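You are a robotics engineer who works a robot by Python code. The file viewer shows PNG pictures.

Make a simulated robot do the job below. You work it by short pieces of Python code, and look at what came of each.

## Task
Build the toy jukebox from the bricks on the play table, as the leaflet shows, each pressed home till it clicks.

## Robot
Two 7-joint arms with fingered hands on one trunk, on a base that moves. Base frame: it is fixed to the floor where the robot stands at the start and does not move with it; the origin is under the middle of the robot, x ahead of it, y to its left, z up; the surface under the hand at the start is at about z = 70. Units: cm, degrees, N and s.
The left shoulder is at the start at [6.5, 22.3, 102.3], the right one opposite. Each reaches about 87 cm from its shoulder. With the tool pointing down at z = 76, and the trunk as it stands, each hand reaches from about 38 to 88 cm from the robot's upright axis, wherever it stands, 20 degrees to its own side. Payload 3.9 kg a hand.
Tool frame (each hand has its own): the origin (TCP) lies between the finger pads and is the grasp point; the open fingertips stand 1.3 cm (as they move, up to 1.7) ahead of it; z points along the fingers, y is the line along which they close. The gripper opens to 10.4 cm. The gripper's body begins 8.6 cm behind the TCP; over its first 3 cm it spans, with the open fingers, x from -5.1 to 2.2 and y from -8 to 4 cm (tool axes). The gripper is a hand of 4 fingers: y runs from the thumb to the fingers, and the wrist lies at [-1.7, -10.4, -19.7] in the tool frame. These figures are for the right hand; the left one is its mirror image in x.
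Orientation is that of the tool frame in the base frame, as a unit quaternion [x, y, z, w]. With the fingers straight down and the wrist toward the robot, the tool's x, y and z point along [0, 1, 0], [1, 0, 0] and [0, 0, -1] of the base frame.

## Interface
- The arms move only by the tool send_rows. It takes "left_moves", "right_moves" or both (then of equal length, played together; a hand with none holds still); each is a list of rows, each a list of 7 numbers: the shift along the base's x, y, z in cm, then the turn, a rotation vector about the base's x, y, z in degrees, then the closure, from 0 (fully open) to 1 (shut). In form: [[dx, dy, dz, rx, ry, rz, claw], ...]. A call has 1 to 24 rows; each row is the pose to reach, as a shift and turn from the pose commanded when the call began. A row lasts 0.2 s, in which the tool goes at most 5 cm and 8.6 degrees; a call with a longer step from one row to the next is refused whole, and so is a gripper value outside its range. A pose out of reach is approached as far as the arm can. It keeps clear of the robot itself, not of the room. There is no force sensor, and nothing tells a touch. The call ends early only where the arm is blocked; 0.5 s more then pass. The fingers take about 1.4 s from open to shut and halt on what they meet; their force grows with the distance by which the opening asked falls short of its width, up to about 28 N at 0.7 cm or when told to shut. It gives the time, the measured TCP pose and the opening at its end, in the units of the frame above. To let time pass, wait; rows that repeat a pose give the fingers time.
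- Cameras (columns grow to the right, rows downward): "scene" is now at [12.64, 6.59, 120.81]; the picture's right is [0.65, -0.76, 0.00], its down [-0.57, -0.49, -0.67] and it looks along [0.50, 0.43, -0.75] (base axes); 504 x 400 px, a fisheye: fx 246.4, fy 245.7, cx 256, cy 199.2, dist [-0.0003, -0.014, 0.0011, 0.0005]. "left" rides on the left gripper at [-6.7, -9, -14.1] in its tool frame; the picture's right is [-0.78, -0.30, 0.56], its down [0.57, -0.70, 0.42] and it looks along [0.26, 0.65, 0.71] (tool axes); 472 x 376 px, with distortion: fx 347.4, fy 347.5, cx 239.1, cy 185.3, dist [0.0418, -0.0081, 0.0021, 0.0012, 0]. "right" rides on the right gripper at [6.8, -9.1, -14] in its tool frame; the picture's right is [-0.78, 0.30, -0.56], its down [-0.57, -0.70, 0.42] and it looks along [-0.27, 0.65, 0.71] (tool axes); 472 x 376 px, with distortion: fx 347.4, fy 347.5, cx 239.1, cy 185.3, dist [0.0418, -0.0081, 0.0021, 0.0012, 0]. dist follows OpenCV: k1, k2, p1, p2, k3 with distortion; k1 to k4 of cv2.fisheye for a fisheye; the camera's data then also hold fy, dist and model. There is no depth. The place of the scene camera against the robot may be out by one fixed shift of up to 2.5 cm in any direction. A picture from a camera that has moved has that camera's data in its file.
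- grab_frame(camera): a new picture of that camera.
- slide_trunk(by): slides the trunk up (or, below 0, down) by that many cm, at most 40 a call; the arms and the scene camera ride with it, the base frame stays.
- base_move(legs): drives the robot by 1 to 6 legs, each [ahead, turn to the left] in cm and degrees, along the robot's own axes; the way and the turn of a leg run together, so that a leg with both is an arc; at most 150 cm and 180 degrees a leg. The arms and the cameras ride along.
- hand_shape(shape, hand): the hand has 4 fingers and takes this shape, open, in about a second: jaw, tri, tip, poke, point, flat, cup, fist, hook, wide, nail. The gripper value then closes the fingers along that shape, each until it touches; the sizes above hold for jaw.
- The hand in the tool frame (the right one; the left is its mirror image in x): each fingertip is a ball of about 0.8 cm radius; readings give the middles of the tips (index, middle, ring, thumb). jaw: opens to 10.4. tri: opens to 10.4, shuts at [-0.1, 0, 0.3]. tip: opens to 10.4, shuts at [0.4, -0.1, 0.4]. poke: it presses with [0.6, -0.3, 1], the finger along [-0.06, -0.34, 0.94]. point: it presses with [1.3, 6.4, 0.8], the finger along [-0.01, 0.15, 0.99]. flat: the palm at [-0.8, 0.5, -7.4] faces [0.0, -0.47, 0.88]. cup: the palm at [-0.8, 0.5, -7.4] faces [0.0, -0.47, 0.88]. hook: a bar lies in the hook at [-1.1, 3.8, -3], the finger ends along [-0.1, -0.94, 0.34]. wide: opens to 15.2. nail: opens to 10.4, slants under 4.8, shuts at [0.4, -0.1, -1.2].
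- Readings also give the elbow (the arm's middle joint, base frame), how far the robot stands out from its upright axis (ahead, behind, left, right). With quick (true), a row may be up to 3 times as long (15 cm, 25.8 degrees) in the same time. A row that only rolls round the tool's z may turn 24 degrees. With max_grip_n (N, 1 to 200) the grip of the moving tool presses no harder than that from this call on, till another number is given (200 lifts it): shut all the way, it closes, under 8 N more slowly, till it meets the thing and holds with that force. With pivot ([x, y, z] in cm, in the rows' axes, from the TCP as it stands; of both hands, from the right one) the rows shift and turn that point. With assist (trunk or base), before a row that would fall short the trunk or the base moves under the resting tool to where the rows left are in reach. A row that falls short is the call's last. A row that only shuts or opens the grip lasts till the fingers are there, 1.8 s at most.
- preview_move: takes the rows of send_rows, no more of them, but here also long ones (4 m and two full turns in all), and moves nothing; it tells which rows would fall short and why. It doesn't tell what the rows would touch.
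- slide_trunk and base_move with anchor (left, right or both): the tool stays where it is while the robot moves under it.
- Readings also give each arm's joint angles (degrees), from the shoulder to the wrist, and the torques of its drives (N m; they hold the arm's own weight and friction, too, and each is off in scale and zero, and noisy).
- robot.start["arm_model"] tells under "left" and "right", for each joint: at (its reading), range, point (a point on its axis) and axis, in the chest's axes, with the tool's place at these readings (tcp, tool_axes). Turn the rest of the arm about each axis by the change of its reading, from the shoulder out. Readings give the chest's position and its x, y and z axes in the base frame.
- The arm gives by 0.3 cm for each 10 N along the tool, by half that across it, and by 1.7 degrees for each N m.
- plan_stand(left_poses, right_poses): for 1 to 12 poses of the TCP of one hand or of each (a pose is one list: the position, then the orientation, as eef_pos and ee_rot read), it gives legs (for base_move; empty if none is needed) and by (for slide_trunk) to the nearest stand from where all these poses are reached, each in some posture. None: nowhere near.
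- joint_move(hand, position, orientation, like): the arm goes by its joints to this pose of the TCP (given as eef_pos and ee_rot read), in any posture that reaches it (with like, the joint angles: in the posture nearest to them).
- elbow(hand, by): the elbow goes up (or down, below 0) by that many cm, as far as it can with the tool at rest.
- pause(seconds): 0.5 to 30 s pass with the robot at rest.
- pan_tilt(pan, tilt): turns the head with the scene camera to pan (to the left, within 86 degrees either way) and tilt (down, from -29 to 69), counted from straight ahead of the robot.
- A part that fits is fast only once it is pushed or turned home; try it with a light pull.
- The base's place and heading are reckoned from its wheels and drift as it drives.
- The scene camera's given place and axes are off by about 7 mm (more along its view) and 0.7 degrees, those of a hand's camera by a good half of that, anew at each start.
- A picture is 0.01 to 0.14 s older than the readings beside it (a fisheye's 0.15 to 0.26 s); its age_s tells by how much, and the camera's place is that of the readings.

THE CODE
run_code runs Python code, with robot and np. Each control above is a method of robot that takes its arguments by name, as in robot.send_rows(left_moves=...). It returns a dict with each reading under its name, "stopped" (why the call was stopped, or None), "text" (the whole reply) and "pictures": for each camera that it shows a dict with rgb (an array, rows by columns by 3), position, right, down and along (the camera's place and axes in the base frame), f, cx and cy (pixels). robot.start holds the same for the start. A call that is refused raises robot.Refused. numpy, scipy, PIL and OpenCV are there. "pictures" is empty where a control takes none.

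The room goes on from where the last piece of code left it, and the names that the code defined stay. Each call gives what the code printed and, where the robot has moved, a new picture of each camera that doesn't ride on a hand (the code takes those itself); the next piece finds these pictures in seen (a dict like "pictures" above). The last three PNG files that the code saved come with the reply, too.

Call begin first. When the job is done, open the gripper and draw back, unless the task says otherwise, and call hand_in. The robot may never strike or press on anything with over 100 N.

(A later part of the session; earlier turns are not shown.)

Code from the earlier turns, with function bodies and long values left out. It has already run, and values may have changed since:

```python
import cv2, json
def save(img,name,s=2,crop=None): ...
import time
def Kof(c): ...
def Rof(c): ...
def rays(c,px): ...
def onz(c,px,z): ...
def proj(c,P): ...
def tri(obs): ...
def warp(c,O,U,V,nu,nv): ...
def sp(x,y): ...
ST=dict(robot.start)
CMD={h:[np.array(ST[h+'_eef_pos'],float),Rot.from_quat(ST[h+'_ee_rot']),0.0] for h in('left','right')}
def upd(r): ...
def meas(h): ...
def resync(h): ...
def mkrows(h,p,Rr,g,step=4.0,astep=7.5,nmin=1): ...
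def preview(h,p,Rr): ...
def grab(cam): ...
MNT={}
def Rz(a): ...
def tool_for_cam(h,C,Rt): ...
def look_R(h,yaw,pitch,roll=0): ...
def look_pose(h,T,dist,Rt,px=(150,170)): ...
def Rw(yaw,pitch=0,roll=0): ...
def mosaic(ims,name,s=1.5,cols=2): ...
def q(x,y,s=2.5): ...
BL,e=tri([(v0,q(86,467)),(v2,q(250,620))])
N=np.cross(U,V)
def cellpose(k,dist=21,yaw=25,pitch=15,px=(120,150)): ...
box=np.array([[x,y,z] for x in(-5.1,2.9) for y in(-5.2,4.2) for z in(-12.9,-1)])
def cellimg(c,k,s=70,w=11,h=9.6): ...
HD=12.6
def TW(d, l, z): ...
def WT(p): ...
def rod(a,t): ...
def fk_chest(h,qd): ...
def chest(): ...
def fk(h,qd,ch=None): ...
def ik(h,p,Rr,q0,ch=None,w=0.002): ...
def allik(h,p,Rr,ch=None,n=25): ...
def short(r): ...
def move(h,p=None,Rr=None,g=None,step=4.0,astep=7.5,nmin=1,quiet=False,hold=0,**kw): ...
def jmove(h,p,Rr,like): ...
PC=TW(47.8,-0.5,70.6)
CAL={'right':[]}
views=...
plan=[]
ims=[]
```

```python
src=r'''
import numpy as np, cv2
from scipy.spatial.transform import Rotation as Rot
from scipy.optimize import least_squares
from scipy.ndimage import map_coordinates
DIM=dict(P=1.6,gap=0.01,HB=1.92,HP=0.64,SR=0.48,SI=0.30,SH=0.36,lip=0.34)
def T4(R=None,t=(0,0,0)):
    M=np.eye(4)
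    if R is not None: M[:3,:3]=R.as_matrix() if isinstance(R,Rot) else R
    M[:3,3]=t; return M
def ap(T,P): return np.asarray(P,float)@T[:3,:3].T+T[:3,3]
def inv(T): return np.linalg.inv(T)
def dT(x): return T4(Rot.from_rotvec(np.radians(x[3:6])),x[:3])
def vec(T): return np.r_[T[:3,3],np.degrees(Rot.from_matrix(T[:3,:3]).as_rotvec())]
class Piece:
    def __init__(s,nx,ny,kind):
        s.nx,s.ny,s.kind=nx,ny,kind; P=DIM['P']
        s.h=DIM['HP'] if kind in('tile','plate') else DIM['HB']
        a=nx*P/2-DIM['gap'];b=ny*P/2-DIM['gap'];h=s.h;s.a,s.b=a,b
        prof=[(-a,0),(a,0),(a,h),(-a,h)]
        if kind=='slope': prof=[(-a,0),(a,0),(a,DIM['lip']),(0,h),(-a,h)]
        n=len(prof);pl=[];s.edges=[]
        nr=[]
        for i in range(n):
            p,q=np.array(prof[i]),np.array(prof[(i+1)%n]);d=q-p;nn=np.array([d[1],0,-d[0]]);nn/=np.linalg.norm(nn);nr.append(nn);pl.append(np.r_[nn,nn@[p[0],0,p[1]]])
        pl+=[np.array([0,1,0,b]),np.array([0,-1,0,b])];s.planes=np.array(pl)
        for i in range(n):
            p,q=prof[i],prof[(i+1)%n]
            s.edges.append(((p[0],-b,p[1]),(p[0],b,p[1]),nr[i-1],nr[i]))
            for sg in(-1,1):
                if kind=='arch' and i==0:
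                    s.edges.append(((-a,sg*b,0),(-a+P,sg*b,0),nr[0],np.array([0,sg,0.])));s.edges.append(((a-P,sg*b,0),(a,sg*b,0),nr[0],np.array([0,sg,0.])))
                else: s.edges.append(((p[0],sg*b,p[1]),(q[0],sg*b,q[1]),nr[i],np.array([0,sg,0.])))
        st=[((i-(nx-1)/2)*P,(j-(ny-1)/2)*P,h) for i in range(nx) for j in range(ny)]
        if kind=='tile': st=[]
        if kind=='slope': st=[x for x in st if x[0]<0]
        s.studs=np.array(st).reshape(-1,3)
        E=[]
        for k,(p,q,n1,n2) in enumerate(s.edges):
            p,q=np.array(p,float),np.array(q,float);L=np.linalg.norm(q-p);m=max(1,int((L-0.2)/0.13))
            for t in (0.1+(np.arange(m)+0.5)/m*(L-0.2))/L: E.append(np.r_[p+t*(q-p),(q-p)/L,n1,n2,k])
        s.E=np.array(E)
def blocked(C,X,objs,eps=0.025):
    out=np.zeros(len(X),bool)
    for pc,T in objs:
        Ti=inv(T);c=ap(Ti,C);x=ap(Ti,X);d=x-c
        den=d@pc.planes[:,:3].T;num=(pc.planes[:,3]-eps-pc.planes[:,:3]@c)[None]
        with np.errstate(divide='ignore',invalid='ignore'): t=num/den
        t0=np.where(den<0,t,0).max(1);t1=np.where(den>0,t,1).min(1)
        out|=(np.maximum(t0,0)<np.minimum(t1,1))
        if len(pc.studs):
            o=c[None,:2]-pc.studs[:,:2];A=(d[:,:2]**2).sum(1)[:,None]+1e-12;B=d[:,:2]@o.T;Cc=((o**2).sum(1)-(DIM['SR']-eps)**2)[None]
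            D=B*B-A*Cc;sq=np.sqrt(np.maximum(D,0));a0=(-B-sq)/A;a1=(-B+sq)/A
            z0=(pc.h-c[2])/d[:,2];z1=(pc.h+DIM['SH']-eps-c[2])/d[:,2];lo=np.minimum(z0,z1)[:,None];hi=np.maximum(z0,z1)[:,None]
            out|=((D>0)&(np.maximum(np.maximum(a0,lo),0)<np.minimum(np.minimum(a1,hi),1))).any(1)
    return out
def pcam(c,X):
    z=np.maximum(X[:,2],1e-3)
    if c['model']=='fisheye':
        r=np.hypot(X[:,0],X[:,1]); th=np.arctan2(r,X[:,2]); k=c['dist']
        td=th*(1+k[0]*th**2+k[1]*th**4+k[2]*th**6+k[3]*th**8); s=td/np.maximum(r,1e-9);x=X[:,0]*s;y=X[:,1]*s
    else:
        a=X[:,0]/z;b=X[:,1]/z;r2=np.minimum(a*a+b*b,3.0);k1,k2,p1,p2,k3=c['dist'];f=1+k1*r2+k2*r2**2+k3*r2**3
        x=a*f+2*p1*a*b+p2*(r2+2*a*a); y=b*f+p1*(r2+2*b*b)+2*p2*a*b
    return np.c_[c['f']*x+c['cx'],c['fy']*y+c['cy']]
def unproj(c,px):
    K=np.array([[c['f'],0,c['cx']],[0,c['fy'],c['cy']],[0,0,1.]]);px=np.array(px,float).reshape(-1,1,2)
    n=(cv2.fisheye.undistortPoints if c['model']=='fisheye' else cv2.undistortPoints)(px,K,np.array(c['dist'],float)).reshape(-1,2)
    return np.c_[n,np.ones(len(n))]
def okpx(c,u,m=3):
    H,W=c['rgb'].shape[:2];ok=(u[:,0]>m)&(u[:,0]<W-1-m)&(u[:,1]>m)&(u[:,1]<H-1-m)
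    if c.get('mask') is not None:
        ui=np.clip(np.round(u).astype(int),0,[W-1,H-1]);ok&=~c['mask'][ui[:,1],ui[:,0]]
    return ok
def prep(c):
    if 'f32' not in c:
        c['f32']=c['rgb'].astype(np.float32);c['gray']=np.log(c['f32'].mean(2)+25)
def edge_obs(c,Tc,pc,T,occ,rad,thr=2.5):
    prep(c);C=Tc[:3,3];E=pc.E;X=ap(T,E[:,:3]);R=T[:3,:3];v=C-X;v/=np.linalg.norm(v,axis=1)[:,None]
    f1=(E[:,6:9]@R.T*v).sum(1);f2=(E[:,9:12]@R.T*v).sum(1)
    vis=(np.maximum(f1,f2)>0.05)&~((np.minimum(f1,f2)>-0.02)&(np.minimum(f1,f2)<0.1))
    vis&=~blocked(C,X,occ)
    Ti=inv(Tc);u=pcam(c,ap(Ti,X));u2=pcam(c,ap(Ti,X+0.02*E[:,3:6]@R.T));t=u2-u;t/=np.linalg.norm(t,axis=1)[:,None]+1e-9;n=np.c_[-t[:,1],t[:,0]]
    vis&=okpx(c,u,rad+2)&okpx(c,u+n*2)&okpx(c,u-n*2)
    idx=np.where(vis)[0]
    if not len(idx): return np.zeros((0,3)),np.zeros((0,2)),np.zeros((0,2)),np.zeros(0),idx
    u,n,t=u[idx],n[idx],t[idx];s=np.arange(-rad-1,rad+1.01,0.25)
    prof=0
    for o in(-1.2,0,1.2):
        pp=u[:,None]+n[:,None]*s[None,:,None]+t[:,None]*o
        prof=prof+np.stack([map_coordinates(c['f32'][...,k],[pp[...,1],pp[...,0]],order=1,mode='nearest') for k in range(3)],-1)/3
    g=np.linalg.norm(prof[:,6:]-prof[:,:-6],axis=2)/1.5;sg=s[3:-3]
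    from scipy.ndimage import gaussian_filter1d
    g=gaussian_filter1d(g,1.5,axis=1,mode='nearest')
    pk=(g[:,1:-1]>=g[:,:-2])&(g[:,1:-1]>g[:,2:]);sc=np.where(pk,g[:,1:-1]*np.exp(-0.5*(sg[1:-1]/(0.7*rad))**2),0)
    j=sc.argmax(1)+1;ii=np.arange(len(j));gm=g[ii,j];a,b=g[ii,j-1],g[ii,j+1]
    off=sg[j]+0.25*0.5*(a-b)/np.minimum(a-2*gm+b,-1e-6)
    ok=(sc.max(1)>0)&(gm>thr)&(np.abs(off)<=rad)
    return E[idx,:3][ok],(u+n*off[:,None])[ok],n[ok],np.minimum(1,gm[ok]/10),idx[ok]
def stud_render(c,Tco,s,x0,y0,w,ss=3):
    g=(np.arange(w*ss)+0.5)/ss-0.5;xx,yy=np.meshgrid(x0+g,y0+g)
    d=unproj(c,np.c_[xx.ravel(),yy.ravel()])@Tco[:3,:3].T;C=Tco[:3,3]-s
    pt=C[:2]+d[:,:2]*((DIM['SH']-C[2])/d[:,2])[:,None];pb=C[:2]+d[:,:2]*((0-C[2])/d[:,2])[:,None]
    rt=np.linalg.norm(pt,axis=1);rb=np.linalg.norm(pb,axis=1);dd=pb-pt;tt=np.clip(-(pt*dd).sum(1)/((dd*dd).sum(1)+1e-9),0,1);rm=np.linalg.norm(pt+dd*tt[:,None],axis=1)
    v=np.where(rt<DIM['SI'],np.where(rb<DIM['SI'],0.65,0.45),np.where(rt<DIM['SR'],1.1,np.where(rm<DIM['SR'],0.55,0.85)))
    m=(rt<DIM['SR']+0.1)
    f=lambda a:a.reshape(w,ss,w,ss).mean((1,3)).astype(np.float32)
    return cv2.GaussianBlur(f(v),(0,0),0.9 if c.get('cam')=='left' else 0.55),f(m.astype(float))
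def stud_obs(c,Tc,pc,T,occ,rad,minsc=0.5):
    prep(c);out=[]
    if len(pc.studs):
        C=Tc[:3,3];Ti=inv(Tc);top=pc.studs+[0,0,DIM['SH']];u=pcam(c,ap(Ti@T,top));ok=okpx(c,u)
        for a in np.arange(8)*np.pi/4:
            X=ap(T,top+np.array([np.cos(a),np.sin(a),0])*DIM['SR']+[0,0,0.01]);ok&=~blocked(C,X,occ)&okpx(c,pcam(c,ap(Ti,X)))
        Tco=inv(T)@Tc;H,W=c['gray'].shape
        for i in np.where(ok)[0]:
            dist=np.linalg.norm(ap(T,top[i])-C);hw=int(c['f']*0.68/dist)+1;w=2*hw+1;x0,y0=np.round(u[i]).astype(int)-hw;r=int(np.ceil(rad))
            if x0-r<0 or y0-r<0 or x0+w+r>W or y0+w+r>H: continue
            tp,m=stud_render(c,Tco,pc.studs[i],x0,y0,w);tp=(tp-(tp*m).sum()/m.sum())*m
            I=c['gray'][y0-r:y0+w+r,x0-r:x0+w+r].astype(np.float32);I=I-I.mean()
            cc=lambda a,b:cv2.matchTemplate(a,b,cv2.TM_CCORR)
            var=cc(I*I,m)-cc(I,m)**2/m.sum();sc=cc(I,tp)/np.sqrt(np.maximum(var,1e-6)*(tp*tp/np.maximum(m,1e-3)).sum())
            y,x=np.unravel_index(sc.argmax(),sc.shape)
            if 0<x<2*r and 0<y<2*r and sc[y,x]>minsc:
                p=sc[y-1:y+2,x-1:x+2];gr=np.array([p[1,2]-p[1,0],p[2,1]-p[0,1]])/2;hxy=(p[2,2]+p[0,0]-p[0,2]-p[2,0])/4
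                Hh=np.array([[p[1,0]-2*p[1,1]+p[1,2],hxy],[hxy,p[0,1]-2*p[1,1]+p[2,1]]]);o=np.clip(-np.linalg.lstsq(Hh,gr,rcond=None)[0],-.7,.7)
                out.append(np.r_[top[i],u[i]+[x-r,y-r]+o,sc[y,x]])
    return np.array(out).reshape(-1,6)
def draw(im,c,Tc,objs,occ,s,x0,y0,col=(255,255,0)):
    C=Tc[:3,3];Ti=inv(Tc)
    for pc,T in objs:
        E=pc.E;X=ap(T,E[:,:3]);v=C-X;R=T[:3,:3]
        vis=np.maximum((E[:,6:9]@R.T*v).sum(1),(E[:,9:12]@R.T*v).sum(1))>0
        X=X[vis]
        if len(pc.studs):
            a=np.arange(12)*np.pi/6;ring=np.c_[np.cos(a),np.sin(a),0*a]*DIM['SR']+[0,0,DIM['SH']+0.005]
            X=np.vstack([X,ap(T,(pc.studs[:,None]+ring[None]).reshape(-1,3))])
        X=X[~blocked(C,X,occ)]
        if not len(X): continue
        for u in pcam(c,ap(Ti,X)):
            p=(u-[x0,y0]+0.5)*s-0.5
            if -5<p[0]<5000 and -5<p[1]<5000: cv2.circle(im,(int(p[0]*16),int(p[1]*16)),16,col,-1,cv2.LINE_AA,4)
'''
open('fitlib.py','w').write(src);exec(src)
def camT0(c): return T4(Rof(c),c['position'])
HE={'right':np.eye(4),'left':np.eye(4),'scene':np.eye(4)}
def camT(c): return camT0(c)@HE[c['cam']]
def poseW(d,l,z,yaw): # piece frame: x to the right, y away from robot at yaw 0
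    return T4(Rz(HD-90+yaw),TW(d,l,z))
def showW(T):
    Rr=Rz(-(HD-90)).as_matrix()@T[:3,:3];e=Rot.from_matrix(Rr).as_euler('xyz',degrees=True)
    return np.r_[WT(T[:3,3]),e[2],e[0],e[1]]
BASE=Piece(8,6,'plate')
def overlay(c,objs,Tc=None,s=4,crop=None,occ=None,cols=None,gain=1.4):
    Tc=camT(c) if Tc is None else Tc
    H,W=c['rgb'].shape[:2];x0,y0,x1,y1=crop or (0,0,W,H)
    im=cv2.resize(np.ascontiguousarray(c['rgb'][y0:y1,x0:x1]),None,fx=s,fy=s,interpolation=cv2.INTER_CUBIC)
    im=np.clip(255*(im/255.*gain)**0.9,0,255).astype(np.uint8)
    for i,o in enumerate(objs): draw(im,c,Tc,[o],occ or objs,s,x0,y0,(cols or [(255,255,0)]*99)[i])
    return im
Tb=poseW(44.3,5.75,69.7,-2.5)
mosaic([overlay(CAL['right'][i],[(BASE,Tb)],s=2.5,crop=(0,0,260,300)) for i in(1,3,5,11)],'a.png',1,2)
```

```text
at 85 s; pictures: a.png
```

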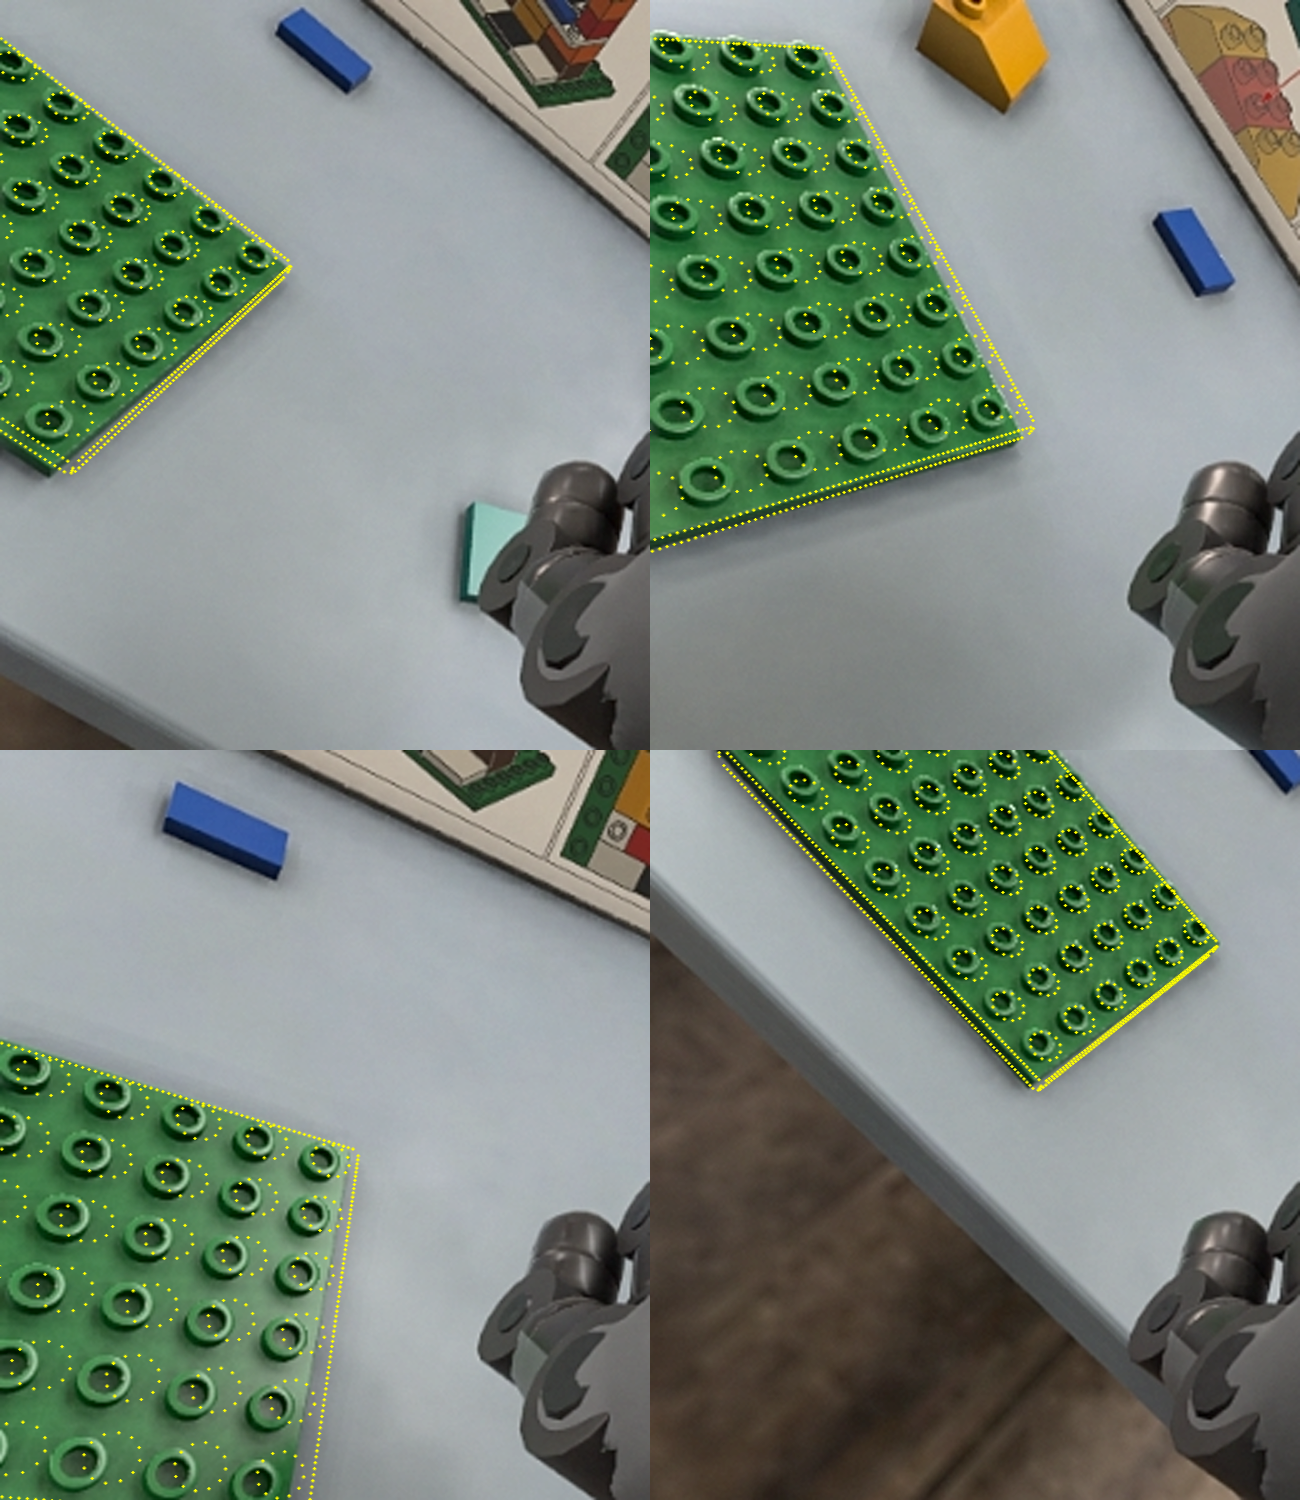

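```python
src2=r'''
class Group:
    def __init__(s,parts,T,sig,use=None):
        s.parts=parts;s.T=T.copy();s.T0=T.copy();s.sig=np.array(sig,float);s.use=use
    def objs(s,T=None):
        T=s.T if T is None else T
        return [(pc,T@Tr) for pc,Tr in s.parts]
def fit(views,groups,rads=(6,4,3,2,2),camsig=None,extra=(),Tcs=None,verbose=True,we=0.45,nostud=False):
    # groups move by T0@dT(x) with gaussian priors sig (0 = fixed); cameras by Tc@dT(x)
    Tc0=[camT(c) for c in views] if Tcs is None else [t.copy() for t in Tcs]
    ng=len(groups);nv=len(views)
    cs=np.zeros((nv,6)) if camsig is None else np.broadcast_to(np.array(camsig,float),(nv,6))
    sig=np.r_[np.concatenate([g.sig for g in groups]),cs.ravel()];free=sig>0;x=np.zeros(len(sig))
    for i,g in enumerate(groups): x[6*i:6*i+6]=vec(inv(g.T0)@g.T)*(g.sig>0)
    def unpack(x): return [g.T0@dT(x[6*i:6*i+6]) for i,g in enumerate(groups)],[Tc0[j]@dT(x[6*(ng+j):6*(ng+j+1)]) for j in range(nv)]
    for rad in rads:
        Tg,Tc=unpack(x);occ=sum([g.objs(T) for g,T in zip(groups,Tg)],[])+list(extra);obs=[]
        for j,c in enumerate(views):
            for i,g in enumerate(groups):
                if g.use is not None and j not in g.use: continue
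                EX=[];EU=[];EN=[];EW=[];SX=[];SU=[];SW=[]
                for pc,Tr in g.parts:
                    X,u,n,w,_=edge_obs(c,Tc[j],pc,Tg[i]@Tr,occ,rad);EX.append(ap(Tr,X));EU.append(u);EN.append(n);EW.append(w)
                    so=stud_obs(c,Tc[j],pc,Tg[i]@Tr,occ,rad) if not nostud else np.zeros((0,6));SX.append(ap(Tr,so[:,:3]));SU.append(so[:,3:5]);SW.append(so[:,5])
                obs.append((j,i)+tuple(np.concatenate(a) for a in(EX,EU,EN,EW,SX,SU,SW)))
        def raw(x):
            Tg,Tc=unpack(x);out=[]
            for j,i,EX,EU,EN,EW,SX,SU,SW in obs:
                M=inv(Tc[j])@Tg[i]
                out.append((((pcam(views[j],ap(M,EX))-EU)*EN).sum(1),(pcam(views[j],ap(M,SX))-SU)))
            return out
        sc=max(0.5,rad/4)
        for it in range(6):
            Wt=[]
            for (re,rs),o in zip(raw(x),obs):
                k=sc*(2 if it<2 else 1)
                Wt.append(np.sqrt(o[5])*we/np.sqrt(1+(re/k)**2)**1.5/0.4);Wt.append(np.repeat(o[8]*1.5/np.sqrt(1+((rs**2).sum(1)/k**2))**1.5/0.4,2))
            Wt=np.concatenate(Wt)
            F=lambda x:np.r_[np.concatenate([np.r_[a,b.ravel()] for a,b in raw(x)])*Wt,x[free]/sig[free]]
            f0=F(x);J=np.stack([(F(x+1e-3*np.eye(len(x))[k])-f0)/1e-3 for k in np.where(free)[0]],1)
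            x[free]-=np.linalg.lstsq(J,f0,rcond=None)[0]
    Tg,Tc=unpack(x);sd=np.zeros(len(x));sd[free]=np.sqrt(np.diag(np.linalg.inv(J.T@J)))
    for g,T in zip(groups,Tg): g.T=T
    info=[]
    for (re,rs),o in zip(raw(x),obs):
        info.append((o[0],o[1],len(re),float(np.mean(np.abs(re)<0.7)) if len(re) else 0,float(np.median(np.abs(re))) if len(re) else 0,len(rs),float(np.median(np.linalg.norm(rs,axis=1))) if len(rs) else 0))
        if verbose: print('  view %d grp %d: %d edge pts inl %.2f med %.2f | %d studs med %.2f'%info[-1])
    return dict(Tc=Tc,obs=obs,sd=sd,x=x,info=info)
'''
open('fitlib2.py','w').write(src2);exec(src2)
Tb=poseW(44.05,5.85,69.75,-2.5)
FO=[]
t0=time.time()
for c in CAL['right'][1:]:
    g=Group([(BASE,np.eye(4))],Tb,[2,2,1,3,3,5]); r=fit([c],[g],rads=(9,7,5,3,2,2)); print(showW(g.T)); FO.append((c,g.T,r['obs'][0]))
print(time.time()-t0)
```

```text
view 0 grp 0: 231 edge pts inl 0.78 med 0.18 | 18 studs med 0.16
[43.92  5.84 70.15 -3.94 -0.36  0.21]
  view 0 grp 0: 116 edge pts inl 0.96 med 0.15 | 10 studs med 0.45
[43.91  6.09 70.06 -4.13 -1.62 -0.53]
  view 0 grp 0: 245 edge pts inl 0.79 med 0.32 | 28 studs med 0.13
[43.69  5.57 70.17 -3.84 -0.38  0.22]
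  view 0 grp 0: 236 edge pts inl 0.82 med 0.44 | 31 studs med 0.12
[43.95  5.26 70.06 -3.95 -0.11  0.23]
  view 0 grp 0: 203 edge pts inl 0.68 med 0.51 | 22 studs med 0.30
[44.14  6.22 70.19 -3.92 -0.52  0.92]
  view 0 grp 0: 118 edge pts inl 0.76 med 0.27 | 24 studs med 0.39
[44.11  6.55 70.21 -4.07 -1.06  1.86]
  view 0 grp 0: 76 edge pts inl 1.00 med 0.16 | 20 studs med 0.25
[43.87  6.01 70.34 -3.82 -2.18 -0.69]
  view 0 grp 0: 122 edge pts inl 0.43 med 0.76 | 26 studs med 0.08
[43.83  5.93 69.99 -4.03 -0.08 -0.05]
  view 0 grp 0: 252 edge pts inl 0.76 med 0.24 | 21 studs med 0.12
[43.78  5.9  70.23 -3.93 -0.44 -0.18]
  view 0 grp 0: 171 edge pts inl 0.73 med 0.47 | 23 studs med 0.21
[43.72  5.98 70.11 -4.2  -0.43 -0.62]
  view 0 grp 0: 390 edge pts inl 0.74 med 0.18 | 34 studs med 0.07
[43.94  5.76 70.35 -3.86  0.04 -0.14]
9.873446464538574
at 85 s; pictures: none, as the robot has not moved
```

```python
def dimfit(FO):
    n=len(FO)
    def F(x):
        hp,sh,gp=x[:3];out=[]
        for k,(c,T,o) in enumerate(FO):
            j,i,EX,EU,EN,EW,SX,SU,SW=o;M=inv(camT(c))@T@dT(x[3+6*k:9+6*k])
            X=EX.copy();X[:,2]=np.where(X[:,2]>DIM['HP']-0.01,DIM['HP'],DIM['HP']-hp*(1-X[:,2]/DIM['HP']))
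            X[:,0]*=(6.4-gp)/BASE.a;X[:,1]*=(4.8-gp)/BASE.b
            S=SX.copy();S[:,2]=DIM['HP']+sh
            out+=[((pcam(c,ap(M,X))-EU)*EN).sum(1)*0.5,(pcam(c,ap(M,S))-SU).ravel()*1.5]
        return np.concatenate(out)
    s=least_squares(F,np.r_[DIM['HP'],DIM['SH'],DIM['gap'],np.zeros(6*n)],loss='cauchy',f_scale=0.25);return s.x[:3],np.median(np.abs(s.fun))
np.set_printoptions(precision=3)
for it in range(3):
    d,e=dimfit(FO);print(d,e)
    DIM['HP']=d[0];DIM['SH']=d[1];BASE=Piece(8,6,'plate');F2=[]
    for c,T,o in FO:
        g=Group([(BASE,np.eye(4))],T,[2,2,1,3,3,5]); r=fit([c],[g],rads=(4,3,2,2),verbose=(it==2)); F2.append((c,g.T,r['obs'][0]))
    FO=F2
np.set_printoptions(precision=2)
mosaic([overlay(FO[i][0],[(BASE,FO[i][1])],s=5,crop=cr) for i,cr in((2,(0,90,150,240)),(4,(0,180,150,330)),(7,(0,140,150,290)),(10,(90,0,240,150)))],'a.png',1,2)
```

```text
[0.593 0.452 0.03 ] 0.05473203283876654
[0.592 0.463 0.029] 0.05602895495369947
[0.592 0.465 0.029] 0.05600274799560709
  view 0 grp 0: 218 edge pts inl 0.94 med 0.11 | 18 studs med 0.10
  view 0 grp 0: 116 edge pts inl 0.97 med 0.12 | 10 studs med 0.19
  view 0 grp 0: 238 edge pts inl 0.99 med 0.10 | 28 studs med 0.10
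  view 0 grp 0: 235 edge pts inl 1.00 med 0.14 | 31 studs med 0.13
  view 0 grp 0: 203 edge pts inl 0.73 med 0.29 | 22 studs med 0.10
  view 0 grp 0: 118 edge pts inl 0.83 med 0.26 | 24 studs med 0.27
  view 0 grp 0: 88 edge pts inl 1.00 med 0.12 | 20 studs med 0.14
  view 0 grp 0: 101 edge pts inl 0.99 med 0.12 | 26 studs med 0.08
  view 0 grp 0: 258 edge pts inl 0.95 med 0.12 | 21 studs med 0.14
  view 0 grp 0: 174 edge pts inl 0.78 med 0.27 | 23 studs med 0.06
  view 0 grp 0: 370 edge pts inl 0.81 med 0.17 | 34 studs med 0.12
at 85 s; pictures: a.png
```

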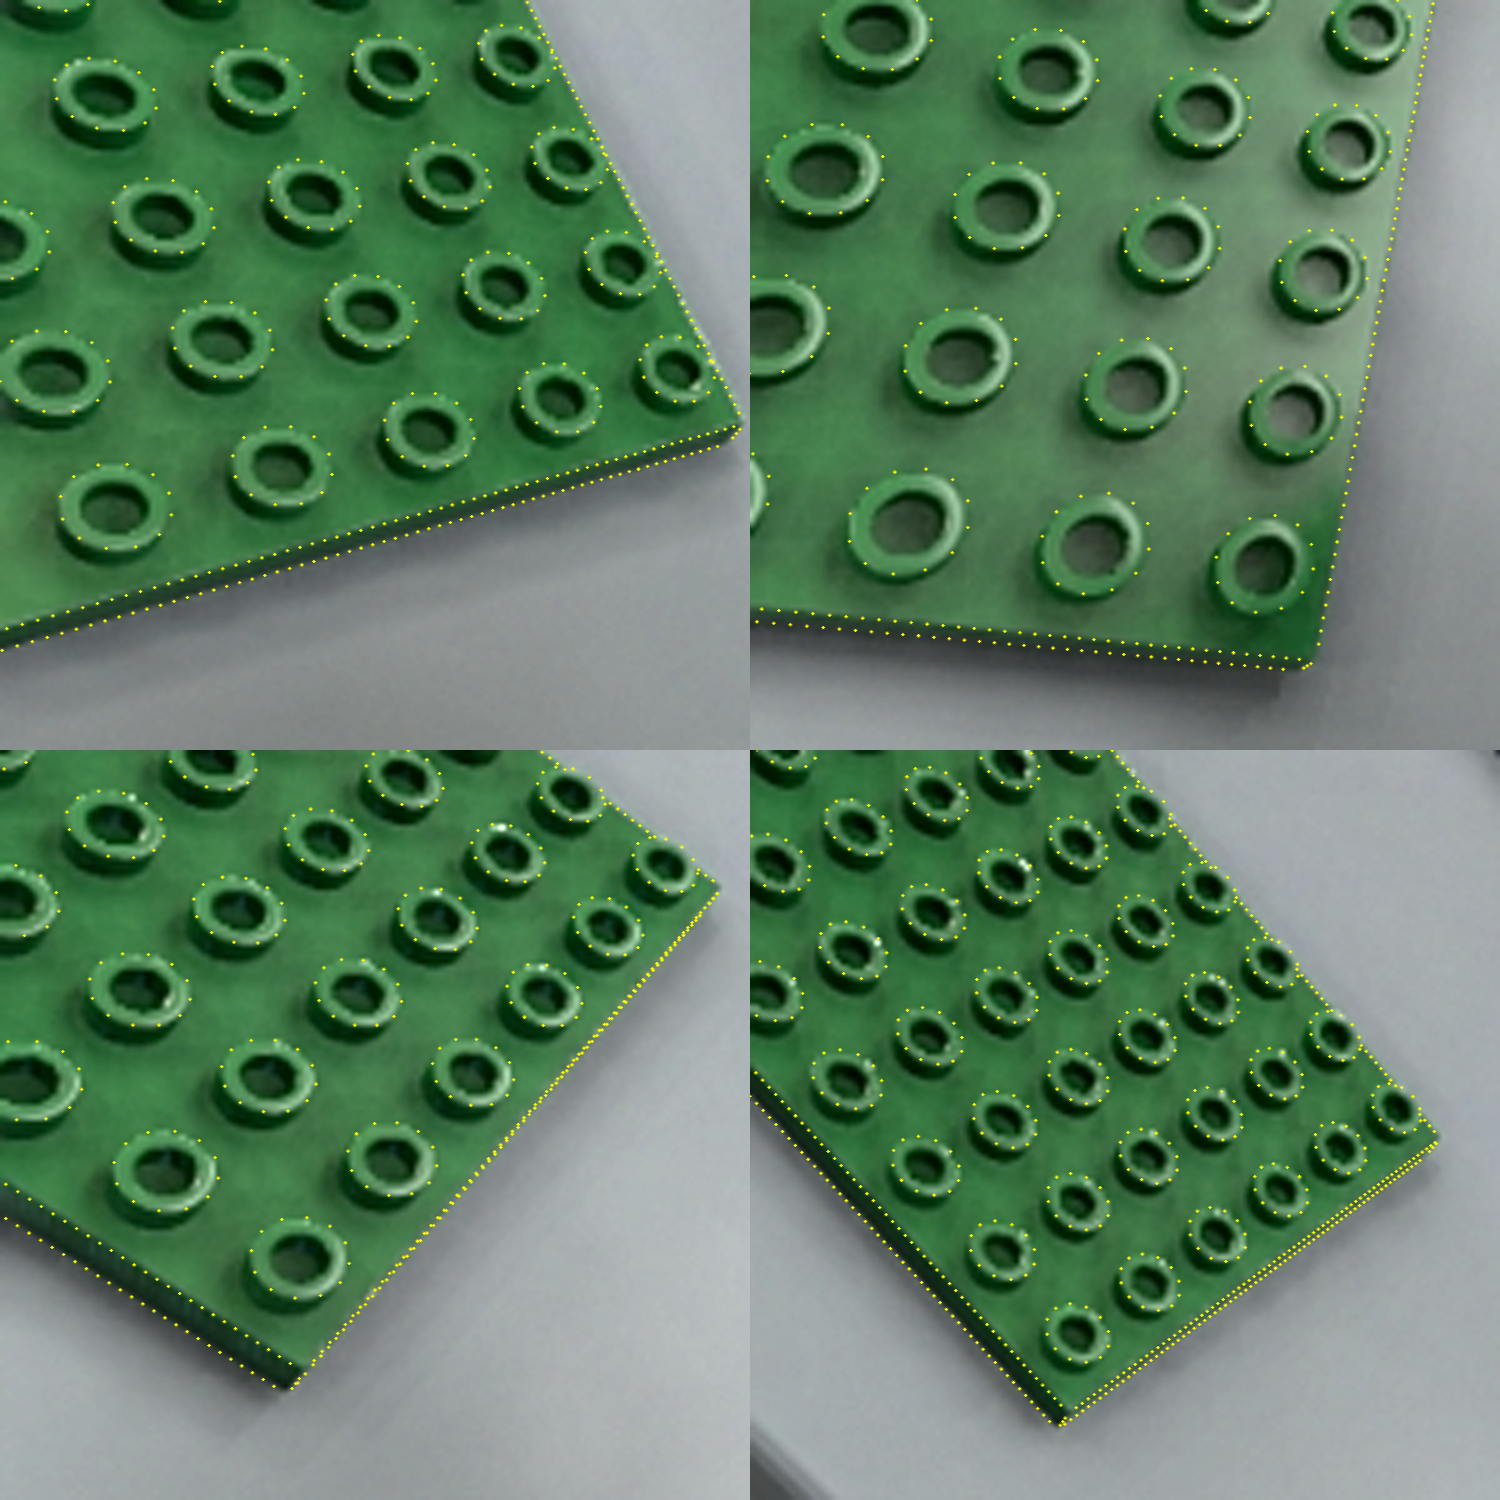

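```python
src=src.replace("g=np.linalg.norm(prof[:,6:]-prof[:,:-6],axis=2)/1.5;sg=s[3:-3]",
 "mu=prof.mean((1,2))[:,None]+8;g=np.linalg.norm(prof[:,6:]-prof[:,:-6],axis=2)/1.5/(GAM*(mu/100)**(1-1/GAM));sg=s[3:-3]")
src=src.replace("c['f32']=c['rgb'].astype(np.float32);c['gray']=np.log(c['f32'].mean(2)+25)","c['f32']=100*(c['rgb'].astype(np.float32)/100)**GAM;c['gray']=np.log(c['rgb'].astype(np.float32).mean(2)+25)")
src=src.replace("SR=0.48,SI=0.30,SH=0.36","SR=0.47,SI=0.29,SH=0.45")
exec(src)
np.set_printoptions(precision=3)
for GAM in(1.0,2.0):
    BASE=Piece(8,6,'plate');F2=[]
    for c,T,o in FO:
        c.pop('f32',None)
        g=Group([(BASE,np.eye(4))],T,[2,2,1,3,3,5]); r=fit([c],[g],rads=(3,2,2),verbose=False); F2.append((c,g.T,r['obs'][0]))
    FO=F2;print(GAM,dimfit(FO))
def handeye(FO,h,scale=True):
    n=len(FO);T0=poseW(*showW(FO[0][1])[:4])
    def F(x):
        X=dT(x[:6]);Tp=T0@dT(x[6:12]);sc=1+x[12]*0.01;out=[]
        for k,(c,T,o) in enumerate(FO):
            j,i,EX,EU,EN,EW,SX,SU,SW=o;e=x[13+6*k:19+6*k]
            Tt=T4(None,c['tp']);M=inv(Tt@dT(e)@inv(Tt)@camT0(c)@X)@Tp
            out+=[((pcam(c,ap(M,EX*sc))-EU)*EN).sum(1)*0.5,(pcam(c,ap(M,SX*sc))-SU).ravel()*2.5]
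        r=np.concatenate(out);r=r/(1+(r/0.6)**2)**0.25
        return np.r_[r,(x[13:].reshape(-1,6)/[.05,.05,.05,.15,.15,.15]).ravel(),x[:6]/[.5,.5,.5,.6,.6,.6],x[12]/(3 if scale else 1e-3),x[9:11]/0.1]
    s=least_squares(F,np.zeros(13+6*n));sd=np.sqrt(np.diag(np.linalg.inv(s.jac.T@s.jac)))
    print('HE',s.x[:6],'+-',sd[:6]);print('plate',showW(T0@dT(s.x[6:12])),sd[6:12],'scale%',s.x[12],sd[12]);print(s.x[13:].reshape(-1,6))
    return dT(s.x[:6]),T0@dT(s.x[6:12])
X,Tp=handeye(FO,'right')
```

```text
1.0 (array([0.593, 0.461, 0.029]), np.float64(0.05611874442410985))
2.0 (array([0.622, 0.452, 0.028]), np.float64(0.05853179276509843))
HE [ 0.476 -0.215  0.786  0.345 -0.391 -0.419] +- [0.083 0.079 0.113 0.147 0.134 0.164]
plate [44.526  5.654 69.878 -3.3   -0.048  0.031] [0.056 0.051 0.107 0.085 0.09  0.196] scale% -0.32368838191716803 0.38658756994991356
[[-0.033  0.054  0.005  0.056  0.062  0.07 ]
 [-0.056 -0.066  0.005 -0.042  0.041  0.065]
 [ 0.081  0.011  0.003 -0.083 -0.053 -0.064]
 [-0.004  0.036  0.044  0.08   0.026  0.049]
 [-0.125  0.035 -0.044 -0.     0.065  0.007]
 [ 0.114 -0.029  0.017 -0.042 -0.137 -0.029]
 [-0.009 -0.049  0.015  0.05  -0.053 -0.017]
 [-0.015  0.009  0.017  0.053  0.025  0.004]
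 [ 0.028 -0.005  0.007 -0.004 -0.011  0.017]
 [ 0.064  0.05  -0.018  0.008 -0.013 -0.008]
 [-0.045 -0.046 -0.051 -0.144  0.055 -0.033]]
at 85 s; pictures: none, as the robot has not moved
```

```python
X,Tp=handeye(FO,'right',False);FOR=FO
HE['right']=X;Tb=Tp
np.set_printoptions(precision=2)
move('right',TW(44,-25,90),Rw(HD))
PC=ap(Tb,[0,0,0.6]);CAL['left']=[];plan=[]
for yaw,pit,rol,dist,px in views:
    Rt=Rw(HD-yaw,pit,-rol);p,dw=look_pose('left',PC,dist+1,Rt,(478-px[0],px[1]))
    if WT(p)[0]<35: p=p+TW(35-WT(p)[0],0,0)-TW(0,0,0)
    plan.append((p,Rt))
move('left',TW(44,14,86),Rw(HD))
for p,Rt in plan:
    t=preview('left',p,Rt)
    if not t.startswith('every'): print(t[:150]); continue
    if not move('left',p,Rt,hold=2,quiet=True): break
    CAL['left'].append(grab('left'))
move('left',TW(44,25,90),Rw(HD))
FOL=[]
for c in CAL['left']:
    g=Group([(BASE,np.eye(4))],Tb,[2,2,1,3,3,5]); r=fit([c],[g],rads=(12,9,7,5,3,2,2)); print(showW(g.T)); FOL.append((c,g.T,r['obs'][0]))
mosaic([overlay(c,[(BASE,T)],s=1.6,crop=(200,0,472,330)) for c,T,o in FOL],'a.png',0.9,4)
```

```text
HE [ 0.483 -0.207  0.721  0.342 -0.389 -0.413] +- [0.083 0.079 0.082 0.147 0.134 0.164]
plate [44.517  5.683 69.858 -3.307 -0.053  0.03 ] [0.044 0.05  0.104 0.085 0.09  0.196] scale% -2.089082489492292e-06 0.0009999967157945711
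[[-0.038  0.043  0.005  0.05   0.061  0.071]
 [-0.042 -0.058  0.009 -0.031  0.027  0.056]
 [ 0.086  0.016  0.003 -0.087 -0.055 -0.067]
 [-0.     0.034  0.042  0.076  0.025  0.046]
 [-0.125  0.036 -0.046 -0.002  0.068  0.007]
 [ 0.114 -0.031  0.021 -0.042 -0.141 -0.028]
 [-0.003 -0.046  0.012  0.048 -0.058 -0.021]
 [-0.019  0.01   0.019  0.057  0.026  0.007]
 [ 0.03  -0.007  0.005 -0.009 -0.011  0.016]
 [ 0.065  0.056 -0.018  0.012 -0.012 -0.007]
 [-0.068 -0.053 -0.052 -0.142  0.071 -0.018]]
right at [ 43.93 -24.81  89.93] err [-0.11  0.17 -0.07] rot err [0.23 0.11 0.06] open 0.03 q [ -8.  42. -14. 142.  19. -84.  37.] t 86.7
left at [43.94 14.01 86.23] err [-0.06 -0.    0.23] rot err [-0.34  0.13  0.06] open 0.03 q [  6.  48. -42. 138.   6. -85.  61.] t 88.9
left at [43.91 25.05 90.05] err [-0.1   0.03  0.05] rot err [-0.18  0.14  0.15] open 0.03 q [-11.  42. -11. 143.  19. -84.  37.] t 107.7
  view 0 grp 0: 377 edge pts inl 0.95 med 0.34 | 44 studs med 0.10
[44.91  5.69 69.44 -3.73  0.13  0.17]
  view 0 grp 0: 339 edge pts inl 0.97 med 0.31 | 46 studs med 0.12
[44.92  5.66 69.46 -3.77 -0.04  0.01]
  view 0 grp 0: 302 edge pts inl 0.90 med 0.17 | 44 studs med 0.08
[44.97  5.84 69.57 -3.81  0.13 -0.14]
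  view 0 grp 0: 322 edge pts inl 0.93 med 0.26 | 46 studs med 0.17
[44.9   5.53 69.55 -3.82 -0.29 -0.13]
  view 0 grp 0: 395 edge pts inl 0.95 med 0.23 | 47 studs med 0.10
[44.79  5.39 69.64 -3.75 -0.03  0.11]
  view 0 grp 0: 327 edge pts inl 0.97 med 0.20 | 46 studs med 0.10
[44.99  6.01 69.55 -3.72  0.01  0.17]
  view 0 grp 0: 428 edge pts inl 0.73 med 0.25 | 47 studs med 0.08
[44.95  5.99 69.58 -3.82 -0.05  0.25]
  view 0 grp 0: 370 edge pts inl 0.74 med 0.22 | 48 studs med 0.09
[44.83  5.81 69.39 -3.68  0.25 -0.09]
  view 0 grp 0: 394 edge pts inl 0.94 med 0.24 | 48 studs med 0.14
[45.04  5.79 69.5  -3.7   0.22  0.  ]
  view 0 grp 0: 368 edge pts inl 0.91 med 0.31 | 48 studs med 0.14
[44.84  5.71 69.64 -3.83 -0.2  -0.18]
  view 0 grp 0: 332 edge pts inl 0.99 med 0.15 | 48 studs med 0.09
[44.98  5.86 69.69 -3.78  0.15  0.1 ]
  view 0 grp 0: 414 edge pts inl 0.98 med 0.21 | 48 studs med 0.12
[44.92  5.63 69.43 -3.65  0.13 -0.08]
at 108 s; pictures: scene, a.png
```

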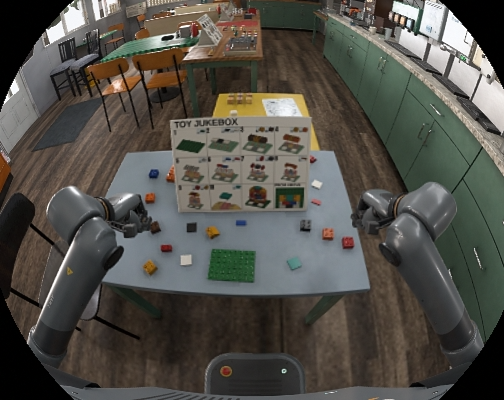

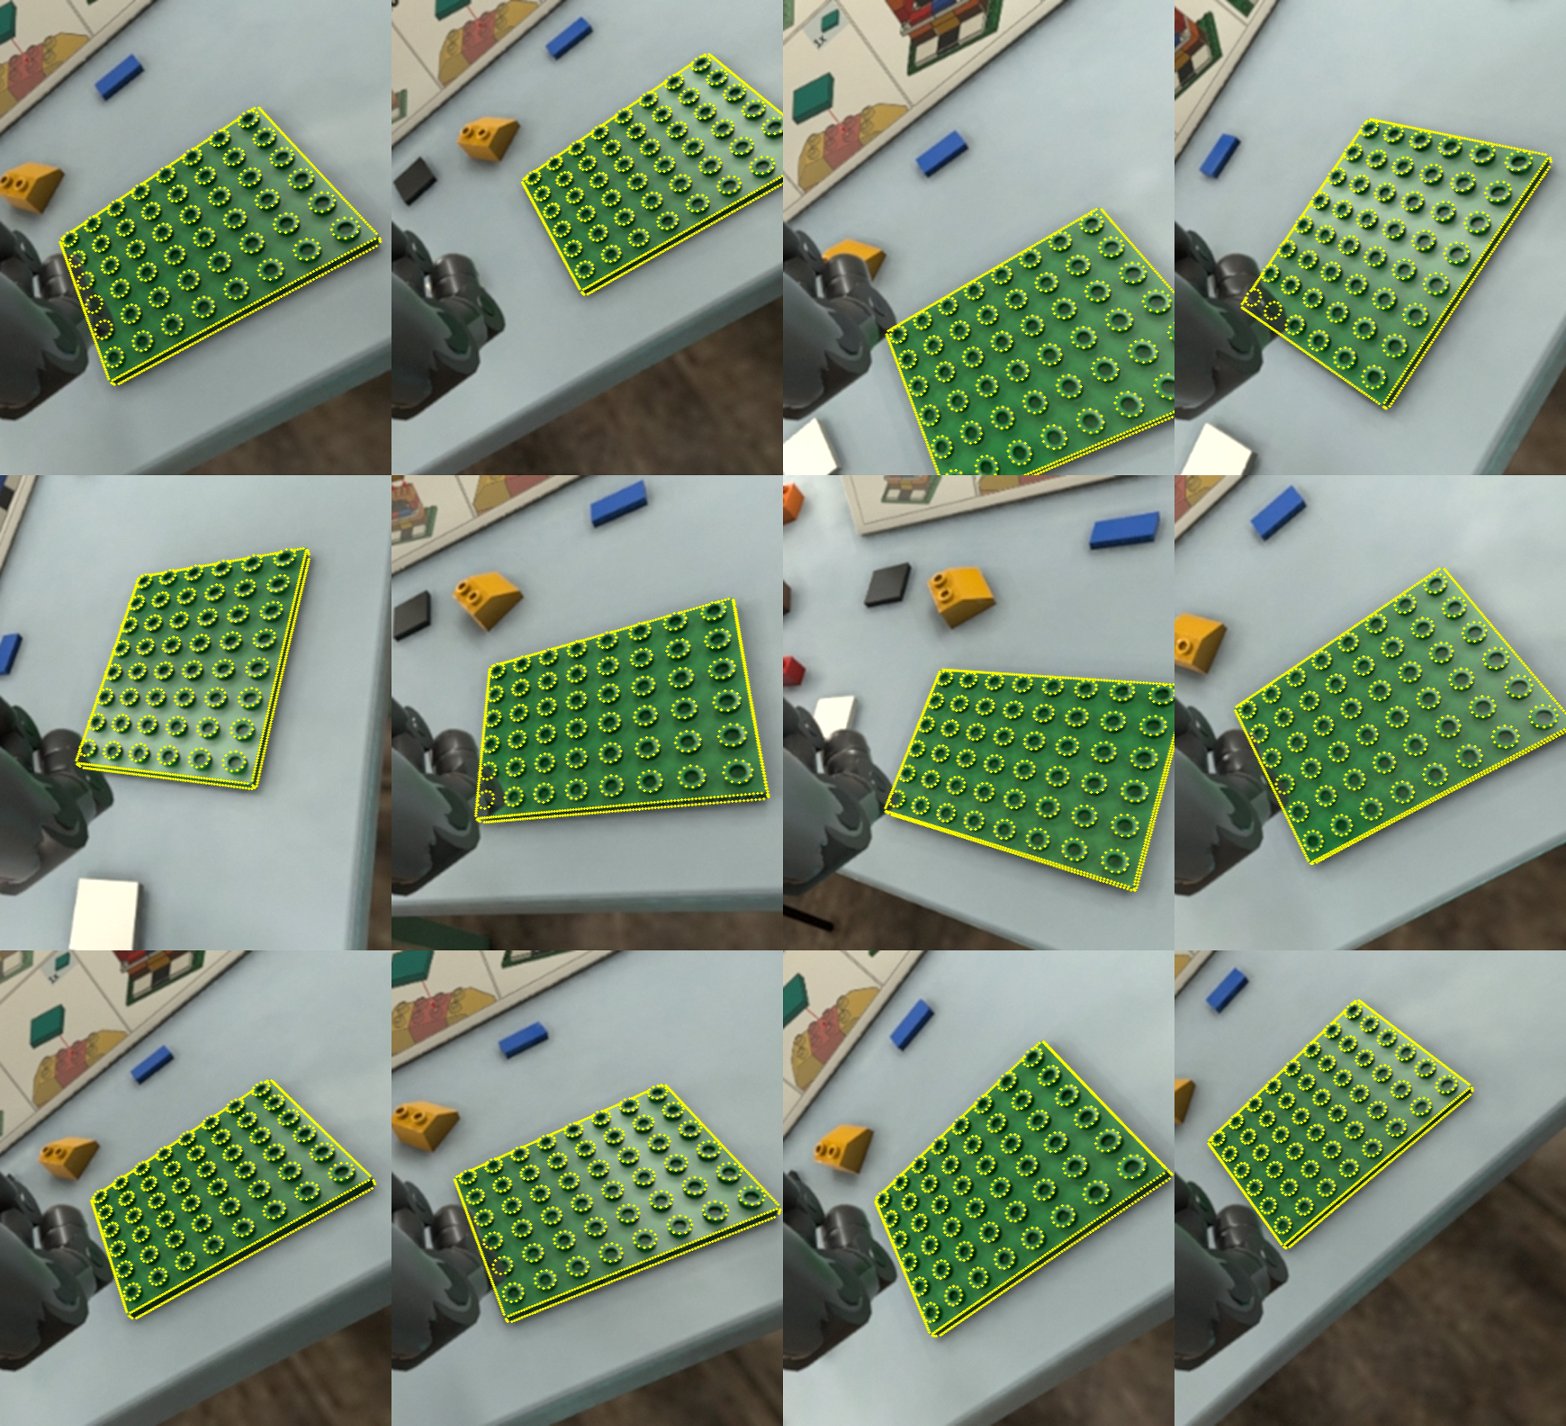

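```python
X,TpL=handeye(FOL,'left',False);HE['left']=X
print(showW(Tb),showW(TpL))
FT={}
for sh in('tri','tip','nail','jaw'):
    upd(robot.hand_shape(shape=sh,hand='right'));CMD['right'][2]=0
    for g in(0.4,0.55,0.7,0.85,1.0):
        move('right',g=g,quiet=True,hold=1); FT[sh,g]=(ST['right_opening'],ST['right_fingertips']); print(sh,g,*FT[sh,g])
```

```text
HE [ 0.    0.08 -0.51 -0.24 -0.17 -0.21] +- [0.09 0.08 0.08 0.15 0.13 0.18]
plate [44.55  5.78 69.87 -3.4  -0.    0.05] [0.04 0.04 0.1  0.08 0.08 0.23] scale% -2.741543116529893e-06 0.0009999977974935012
[[ 0.04  0.07  0.09 -0.06 -0.04  0.03]
 [-0.01  0.06  0.05  0.03 -0.12  0.04]
 [ 0.03 -0.06 -0.03  0.    0.03  0.02]
 [-0.03  0.01  0.    0.08 -0.11  0.03]
 [-0.04  0.05 -0.06  0.01  0.03  0.03]
 [-0.04 -0.07 -0.02 -0.11 -0.02 -0.03]
 [-0.1   0.04 -0.03 -0.06  0.07  0.1 ]
 [ 0.06 -0.03  0.05 -0.05 -0.   -0.05]
 [ 0.02 -0.03  0.09 -0.   -0.01 -0.09]
 [ 0.08 -0.03 -0.04  0.13 -0.09  0.06]
 [ 0.   -0.02 -0.11 -0.1   0.18  0.03]
 [-0.01  0.02  0.02  0.03 -0.02 -0.07]]
[44.52  5.68 69.86 -3.31 -0.05  0.03] [44.55  5.78 69.87 -3.4  -0.    0.05]
tri 0.4 6.28 [[1.03, 3.9, 0.47], [-1.06, 3.97, 0.37], [-3.03, -0.68, -5.38], [0.04, -3.89, 0.3]]
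tri 0.55 4.58 [[0.99, 3.07, 0.41], [-1.03, 3.13, 0.38], [-3.03, -0.68, -5.38], [0.01, -3.25, 0.34]]
tri 0.7 3.11 [[0.93, 2.2, 0.38], [-1.15, 2.45, 0.39], [-3.03, -0.68, -5.38], [-0.01, -2.49, 0.37]]
tri 0.85 1.54 [[0.9, 1.63, 0.36], [-1.08, 1.54, 0.39], [-3.03, -0.68, -5.38], [0.0, -1.67, 0.28]]
tri 1.0 0.0 [[0.76, 0.61, 0.38], [-1.03, 0.09, 0.17], [-2.97, -0.72, -5.78], [0.03, -0.04, 0.16]]
tip 0.4 6.05 [[1.0, 3.73, 0.46], [-1.09, -0.32, -4.57], [-2.98, -0.72, -5.39], [0.03, -3.98, 0.25]]
tip 0.55 4.53 [[0.99, 3.02, 0.49], [-1.09, -0.32, -4.57], [-2.98, -0.72, -5.39], [0.02, -3.13, 0.27]]
tip 0.7 2.81 [[0.91, 2.19, 0.41], [-1.07, -0.39, -4.55], [-2.98, -0.72, -5.39], [-0.03, -2.34, 0.36]]
tip 0.85 1.47 [[0.73, 1.21, 0.29], [-1.07, -0.39, -4.55], [-3.06, -0.69, -5.44], [-0.02, -1.13, 0.21]]
tip 1.0 0.0 [[0.56, -1.05, -0.3], [-1.13, -0.13, -4.9], [-2.94, -0.67, -5.81], [-0.43, 0.69, -0.13]]
nail 0.4 2.35 [[0.88, 1.94, -0.23], [-1.07, -0.21, -4.97], [-3.02, -0.65, -5.85], [0.1, -1.98, -0.45]]
nail 0.55 4.79 [[0.98, 2.99, -1.12], [-1.09, -0.34, -4.62], [-3.03, -0.68, -5.42], [0.07, -3.13, -1.26]]
nail 0.7 3.23 [[0.98, 2.15, -1.19], [-1.09, -0.34, -4.62], [-3.03, -0.68, -5.42], [0.16, -2.48, -1.26]]
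nail 0.85 1.5 [[0.78, 1.43, -1.23], [-1.1, -0.3, -4.54], [-3.03, -0.68, -5.42], [0.06, -1.66, -1.36]]
nail 1.0 0.0 [[0.64, 0.1, -1.34], [-1.14, -0.3, -5.0], [-3.08, -0.68, -5.72], [-0.22, -0.51, -1.5]]
jaw 0.4 6.21 [[0.97, 3.9, 0.49], [-1.1, 3.89, 0.35], [-3.33, 3.94, 0.05], [-0.01, -3.87, 0.33]]
jaw 0.55 4.61 [[1.04, 3.09, 0.41], [-1.07, 3.14, 0.39], [-3.21, 3.15, 0.13], [-0.03, -3.13, 0.29]]
jaw 0.7 3.07 [[0.93, 2.31, 0.43], [-1.13, 2.29, 0.46], [-3.1, 2.23, 0.11], [0.0, -2.2, 0.23]]
jaw 0.85 1.54 [[0.78, 1.5, 0.39], [-1.05, 1.59, 0.45], [-3.07, 1.56, 0.13], [-0.03, -1.48, 0.2]]
jaw 1.0 0.0 [[0.73, 0.26, 0.36], [-1.16, 0.25, 0.32], [-2.97, 0.41, -0.02], [-0.11, -0.29, 0.1]]
at 139 s; pictures: scene
```

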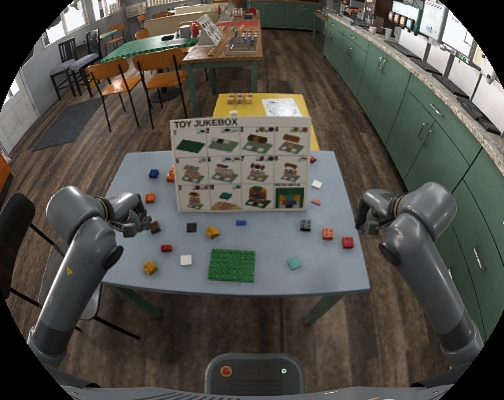

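```python
upd(robot.hand_shape(shape='tri',hand='right'));CMD['right'][2]=0
move('right',TW(46,-4,82),Rw(HD),g=0.68)
def obs_pose(h,T,az,el,dist,px=None,roll=0):
    # camera at azimuth az (0 = robot side, + = left), elevation el, looking at T through pixel px
    px=px or ((350,150) if h=='left' else (128,150))
    dw=-Rz(HD).apply([-np.cos(np.radians(az))*np.cos(np.radians(el)),np.sin(np.radians(az))*np.cos(np.radians(el)),np.sin(np.radians(el))])
    d=np.array([(px[0]-239)/347,(px[1]-185)/347,1]);d/=np.linalg.norm(d);dt=MNT[h][1]@d
    def f(x): return Rw(x[0],x[1],roll).apply(dt)-dw
    s=least_squares(f,[HD-az,20]);Rt=Rw(s.x[0],s.x[1],roll)
    return tool_for_cam(h,np.array(T)-dw*dist,Rt),Rt,s.x-[HD,0]
for az,el,d in[(90,20,22),(75,20,22),(90,35,22),(110,30,22),(30,20,22)]:
    p,Rt,x=obs_pose('left',TW(46,-4,81),az,el,d); print(az,el,WT(p),x,preview('left',p,Rt)[:120].replace('\n',' '))
p,Rt,x=obs_pose('left',TW(46,-4,82),85,15,22)
move('left',p,Rt)
cl=grab('left');cr=grab('right')
def markballs(im,c,h,s,x0,y0):
    p,Rr=meas(h);Ti=inv(camT(c))
    for t in ST[h+'_fingertips']:
        X=ap(Ti,(p+Rr.apply(t))[None]);u=(pcam(c,X)[0]-[x0,y0]+.5)*s-.5;cv2.circle(im,(int(u[0]),int(u[1])),int(0.8*c['f']/X[0,2]*s),(0,255,255),1,cv2.LINE_AA)
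    return im
mosaic([markballs(overlay(cl,[],s=3.2,crop=(230,0,472,260)),cl,'right',3.2,230,0),markballs(overlay(cr,[],s=3.2,crop=(100,100,342,360)),cr,'right',3.2,100,100)],'a.png',1,2)
```

```text
right at [45.96 -3.83 82.11] err [-0.07  0.16  0.11] rot err [ 0.    0.   -0.01] open 3.08 q [ 11.  21. -51. 119.  -9. -87.  56.] t 141.8
90 20 [53.55  1.66 81.81] [-87.63  33.67] every row is in reach left fingertips at the last pose, as now bent (base frame): [[40.0, 31.7, 86.3], [41.8, 32.4, 86.3
75 20 [51.83  3.42 81.81] [-72.63  33.67] every row is in reach left fingertips at the last pose, as now bent (base frame): [[37.2, 32.5, 86.3], [38.7, 33.6, 86.3
90 35 [53.53  1.31 83.16] [-87.28  18.66] every row is in reach left fingertips at the last pose, as now bent (base frame): [[40.4, 30.1, 88.4], [42.2, 30.9, 88.4
110 30 [54.95 -1.44 82.72] [-107.43   23.66] every row is in reach left fingertips at the last pose, as now bent (base frame): [[43.2, 28.5, 87.7], [45.1, 28.6, 87.7
30 20 [44.87  5.36 81.81] [-27.63  33.67] every row is in reach left fingertips at the last pose, as now bent (base frame): [[28.9, 30.4, 86.3], [29.1, 32.3, 86.3
left at [52.81  2.37 82.54] err [-0.22 -0.02  0.2 ] rot err [-0.06 -0.28  0.2 ] open 0.03 q [ 19.  33. -24.  94. 106. -58. -72.] t 144.8
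at 145 s; pictures: scene, a.png
```

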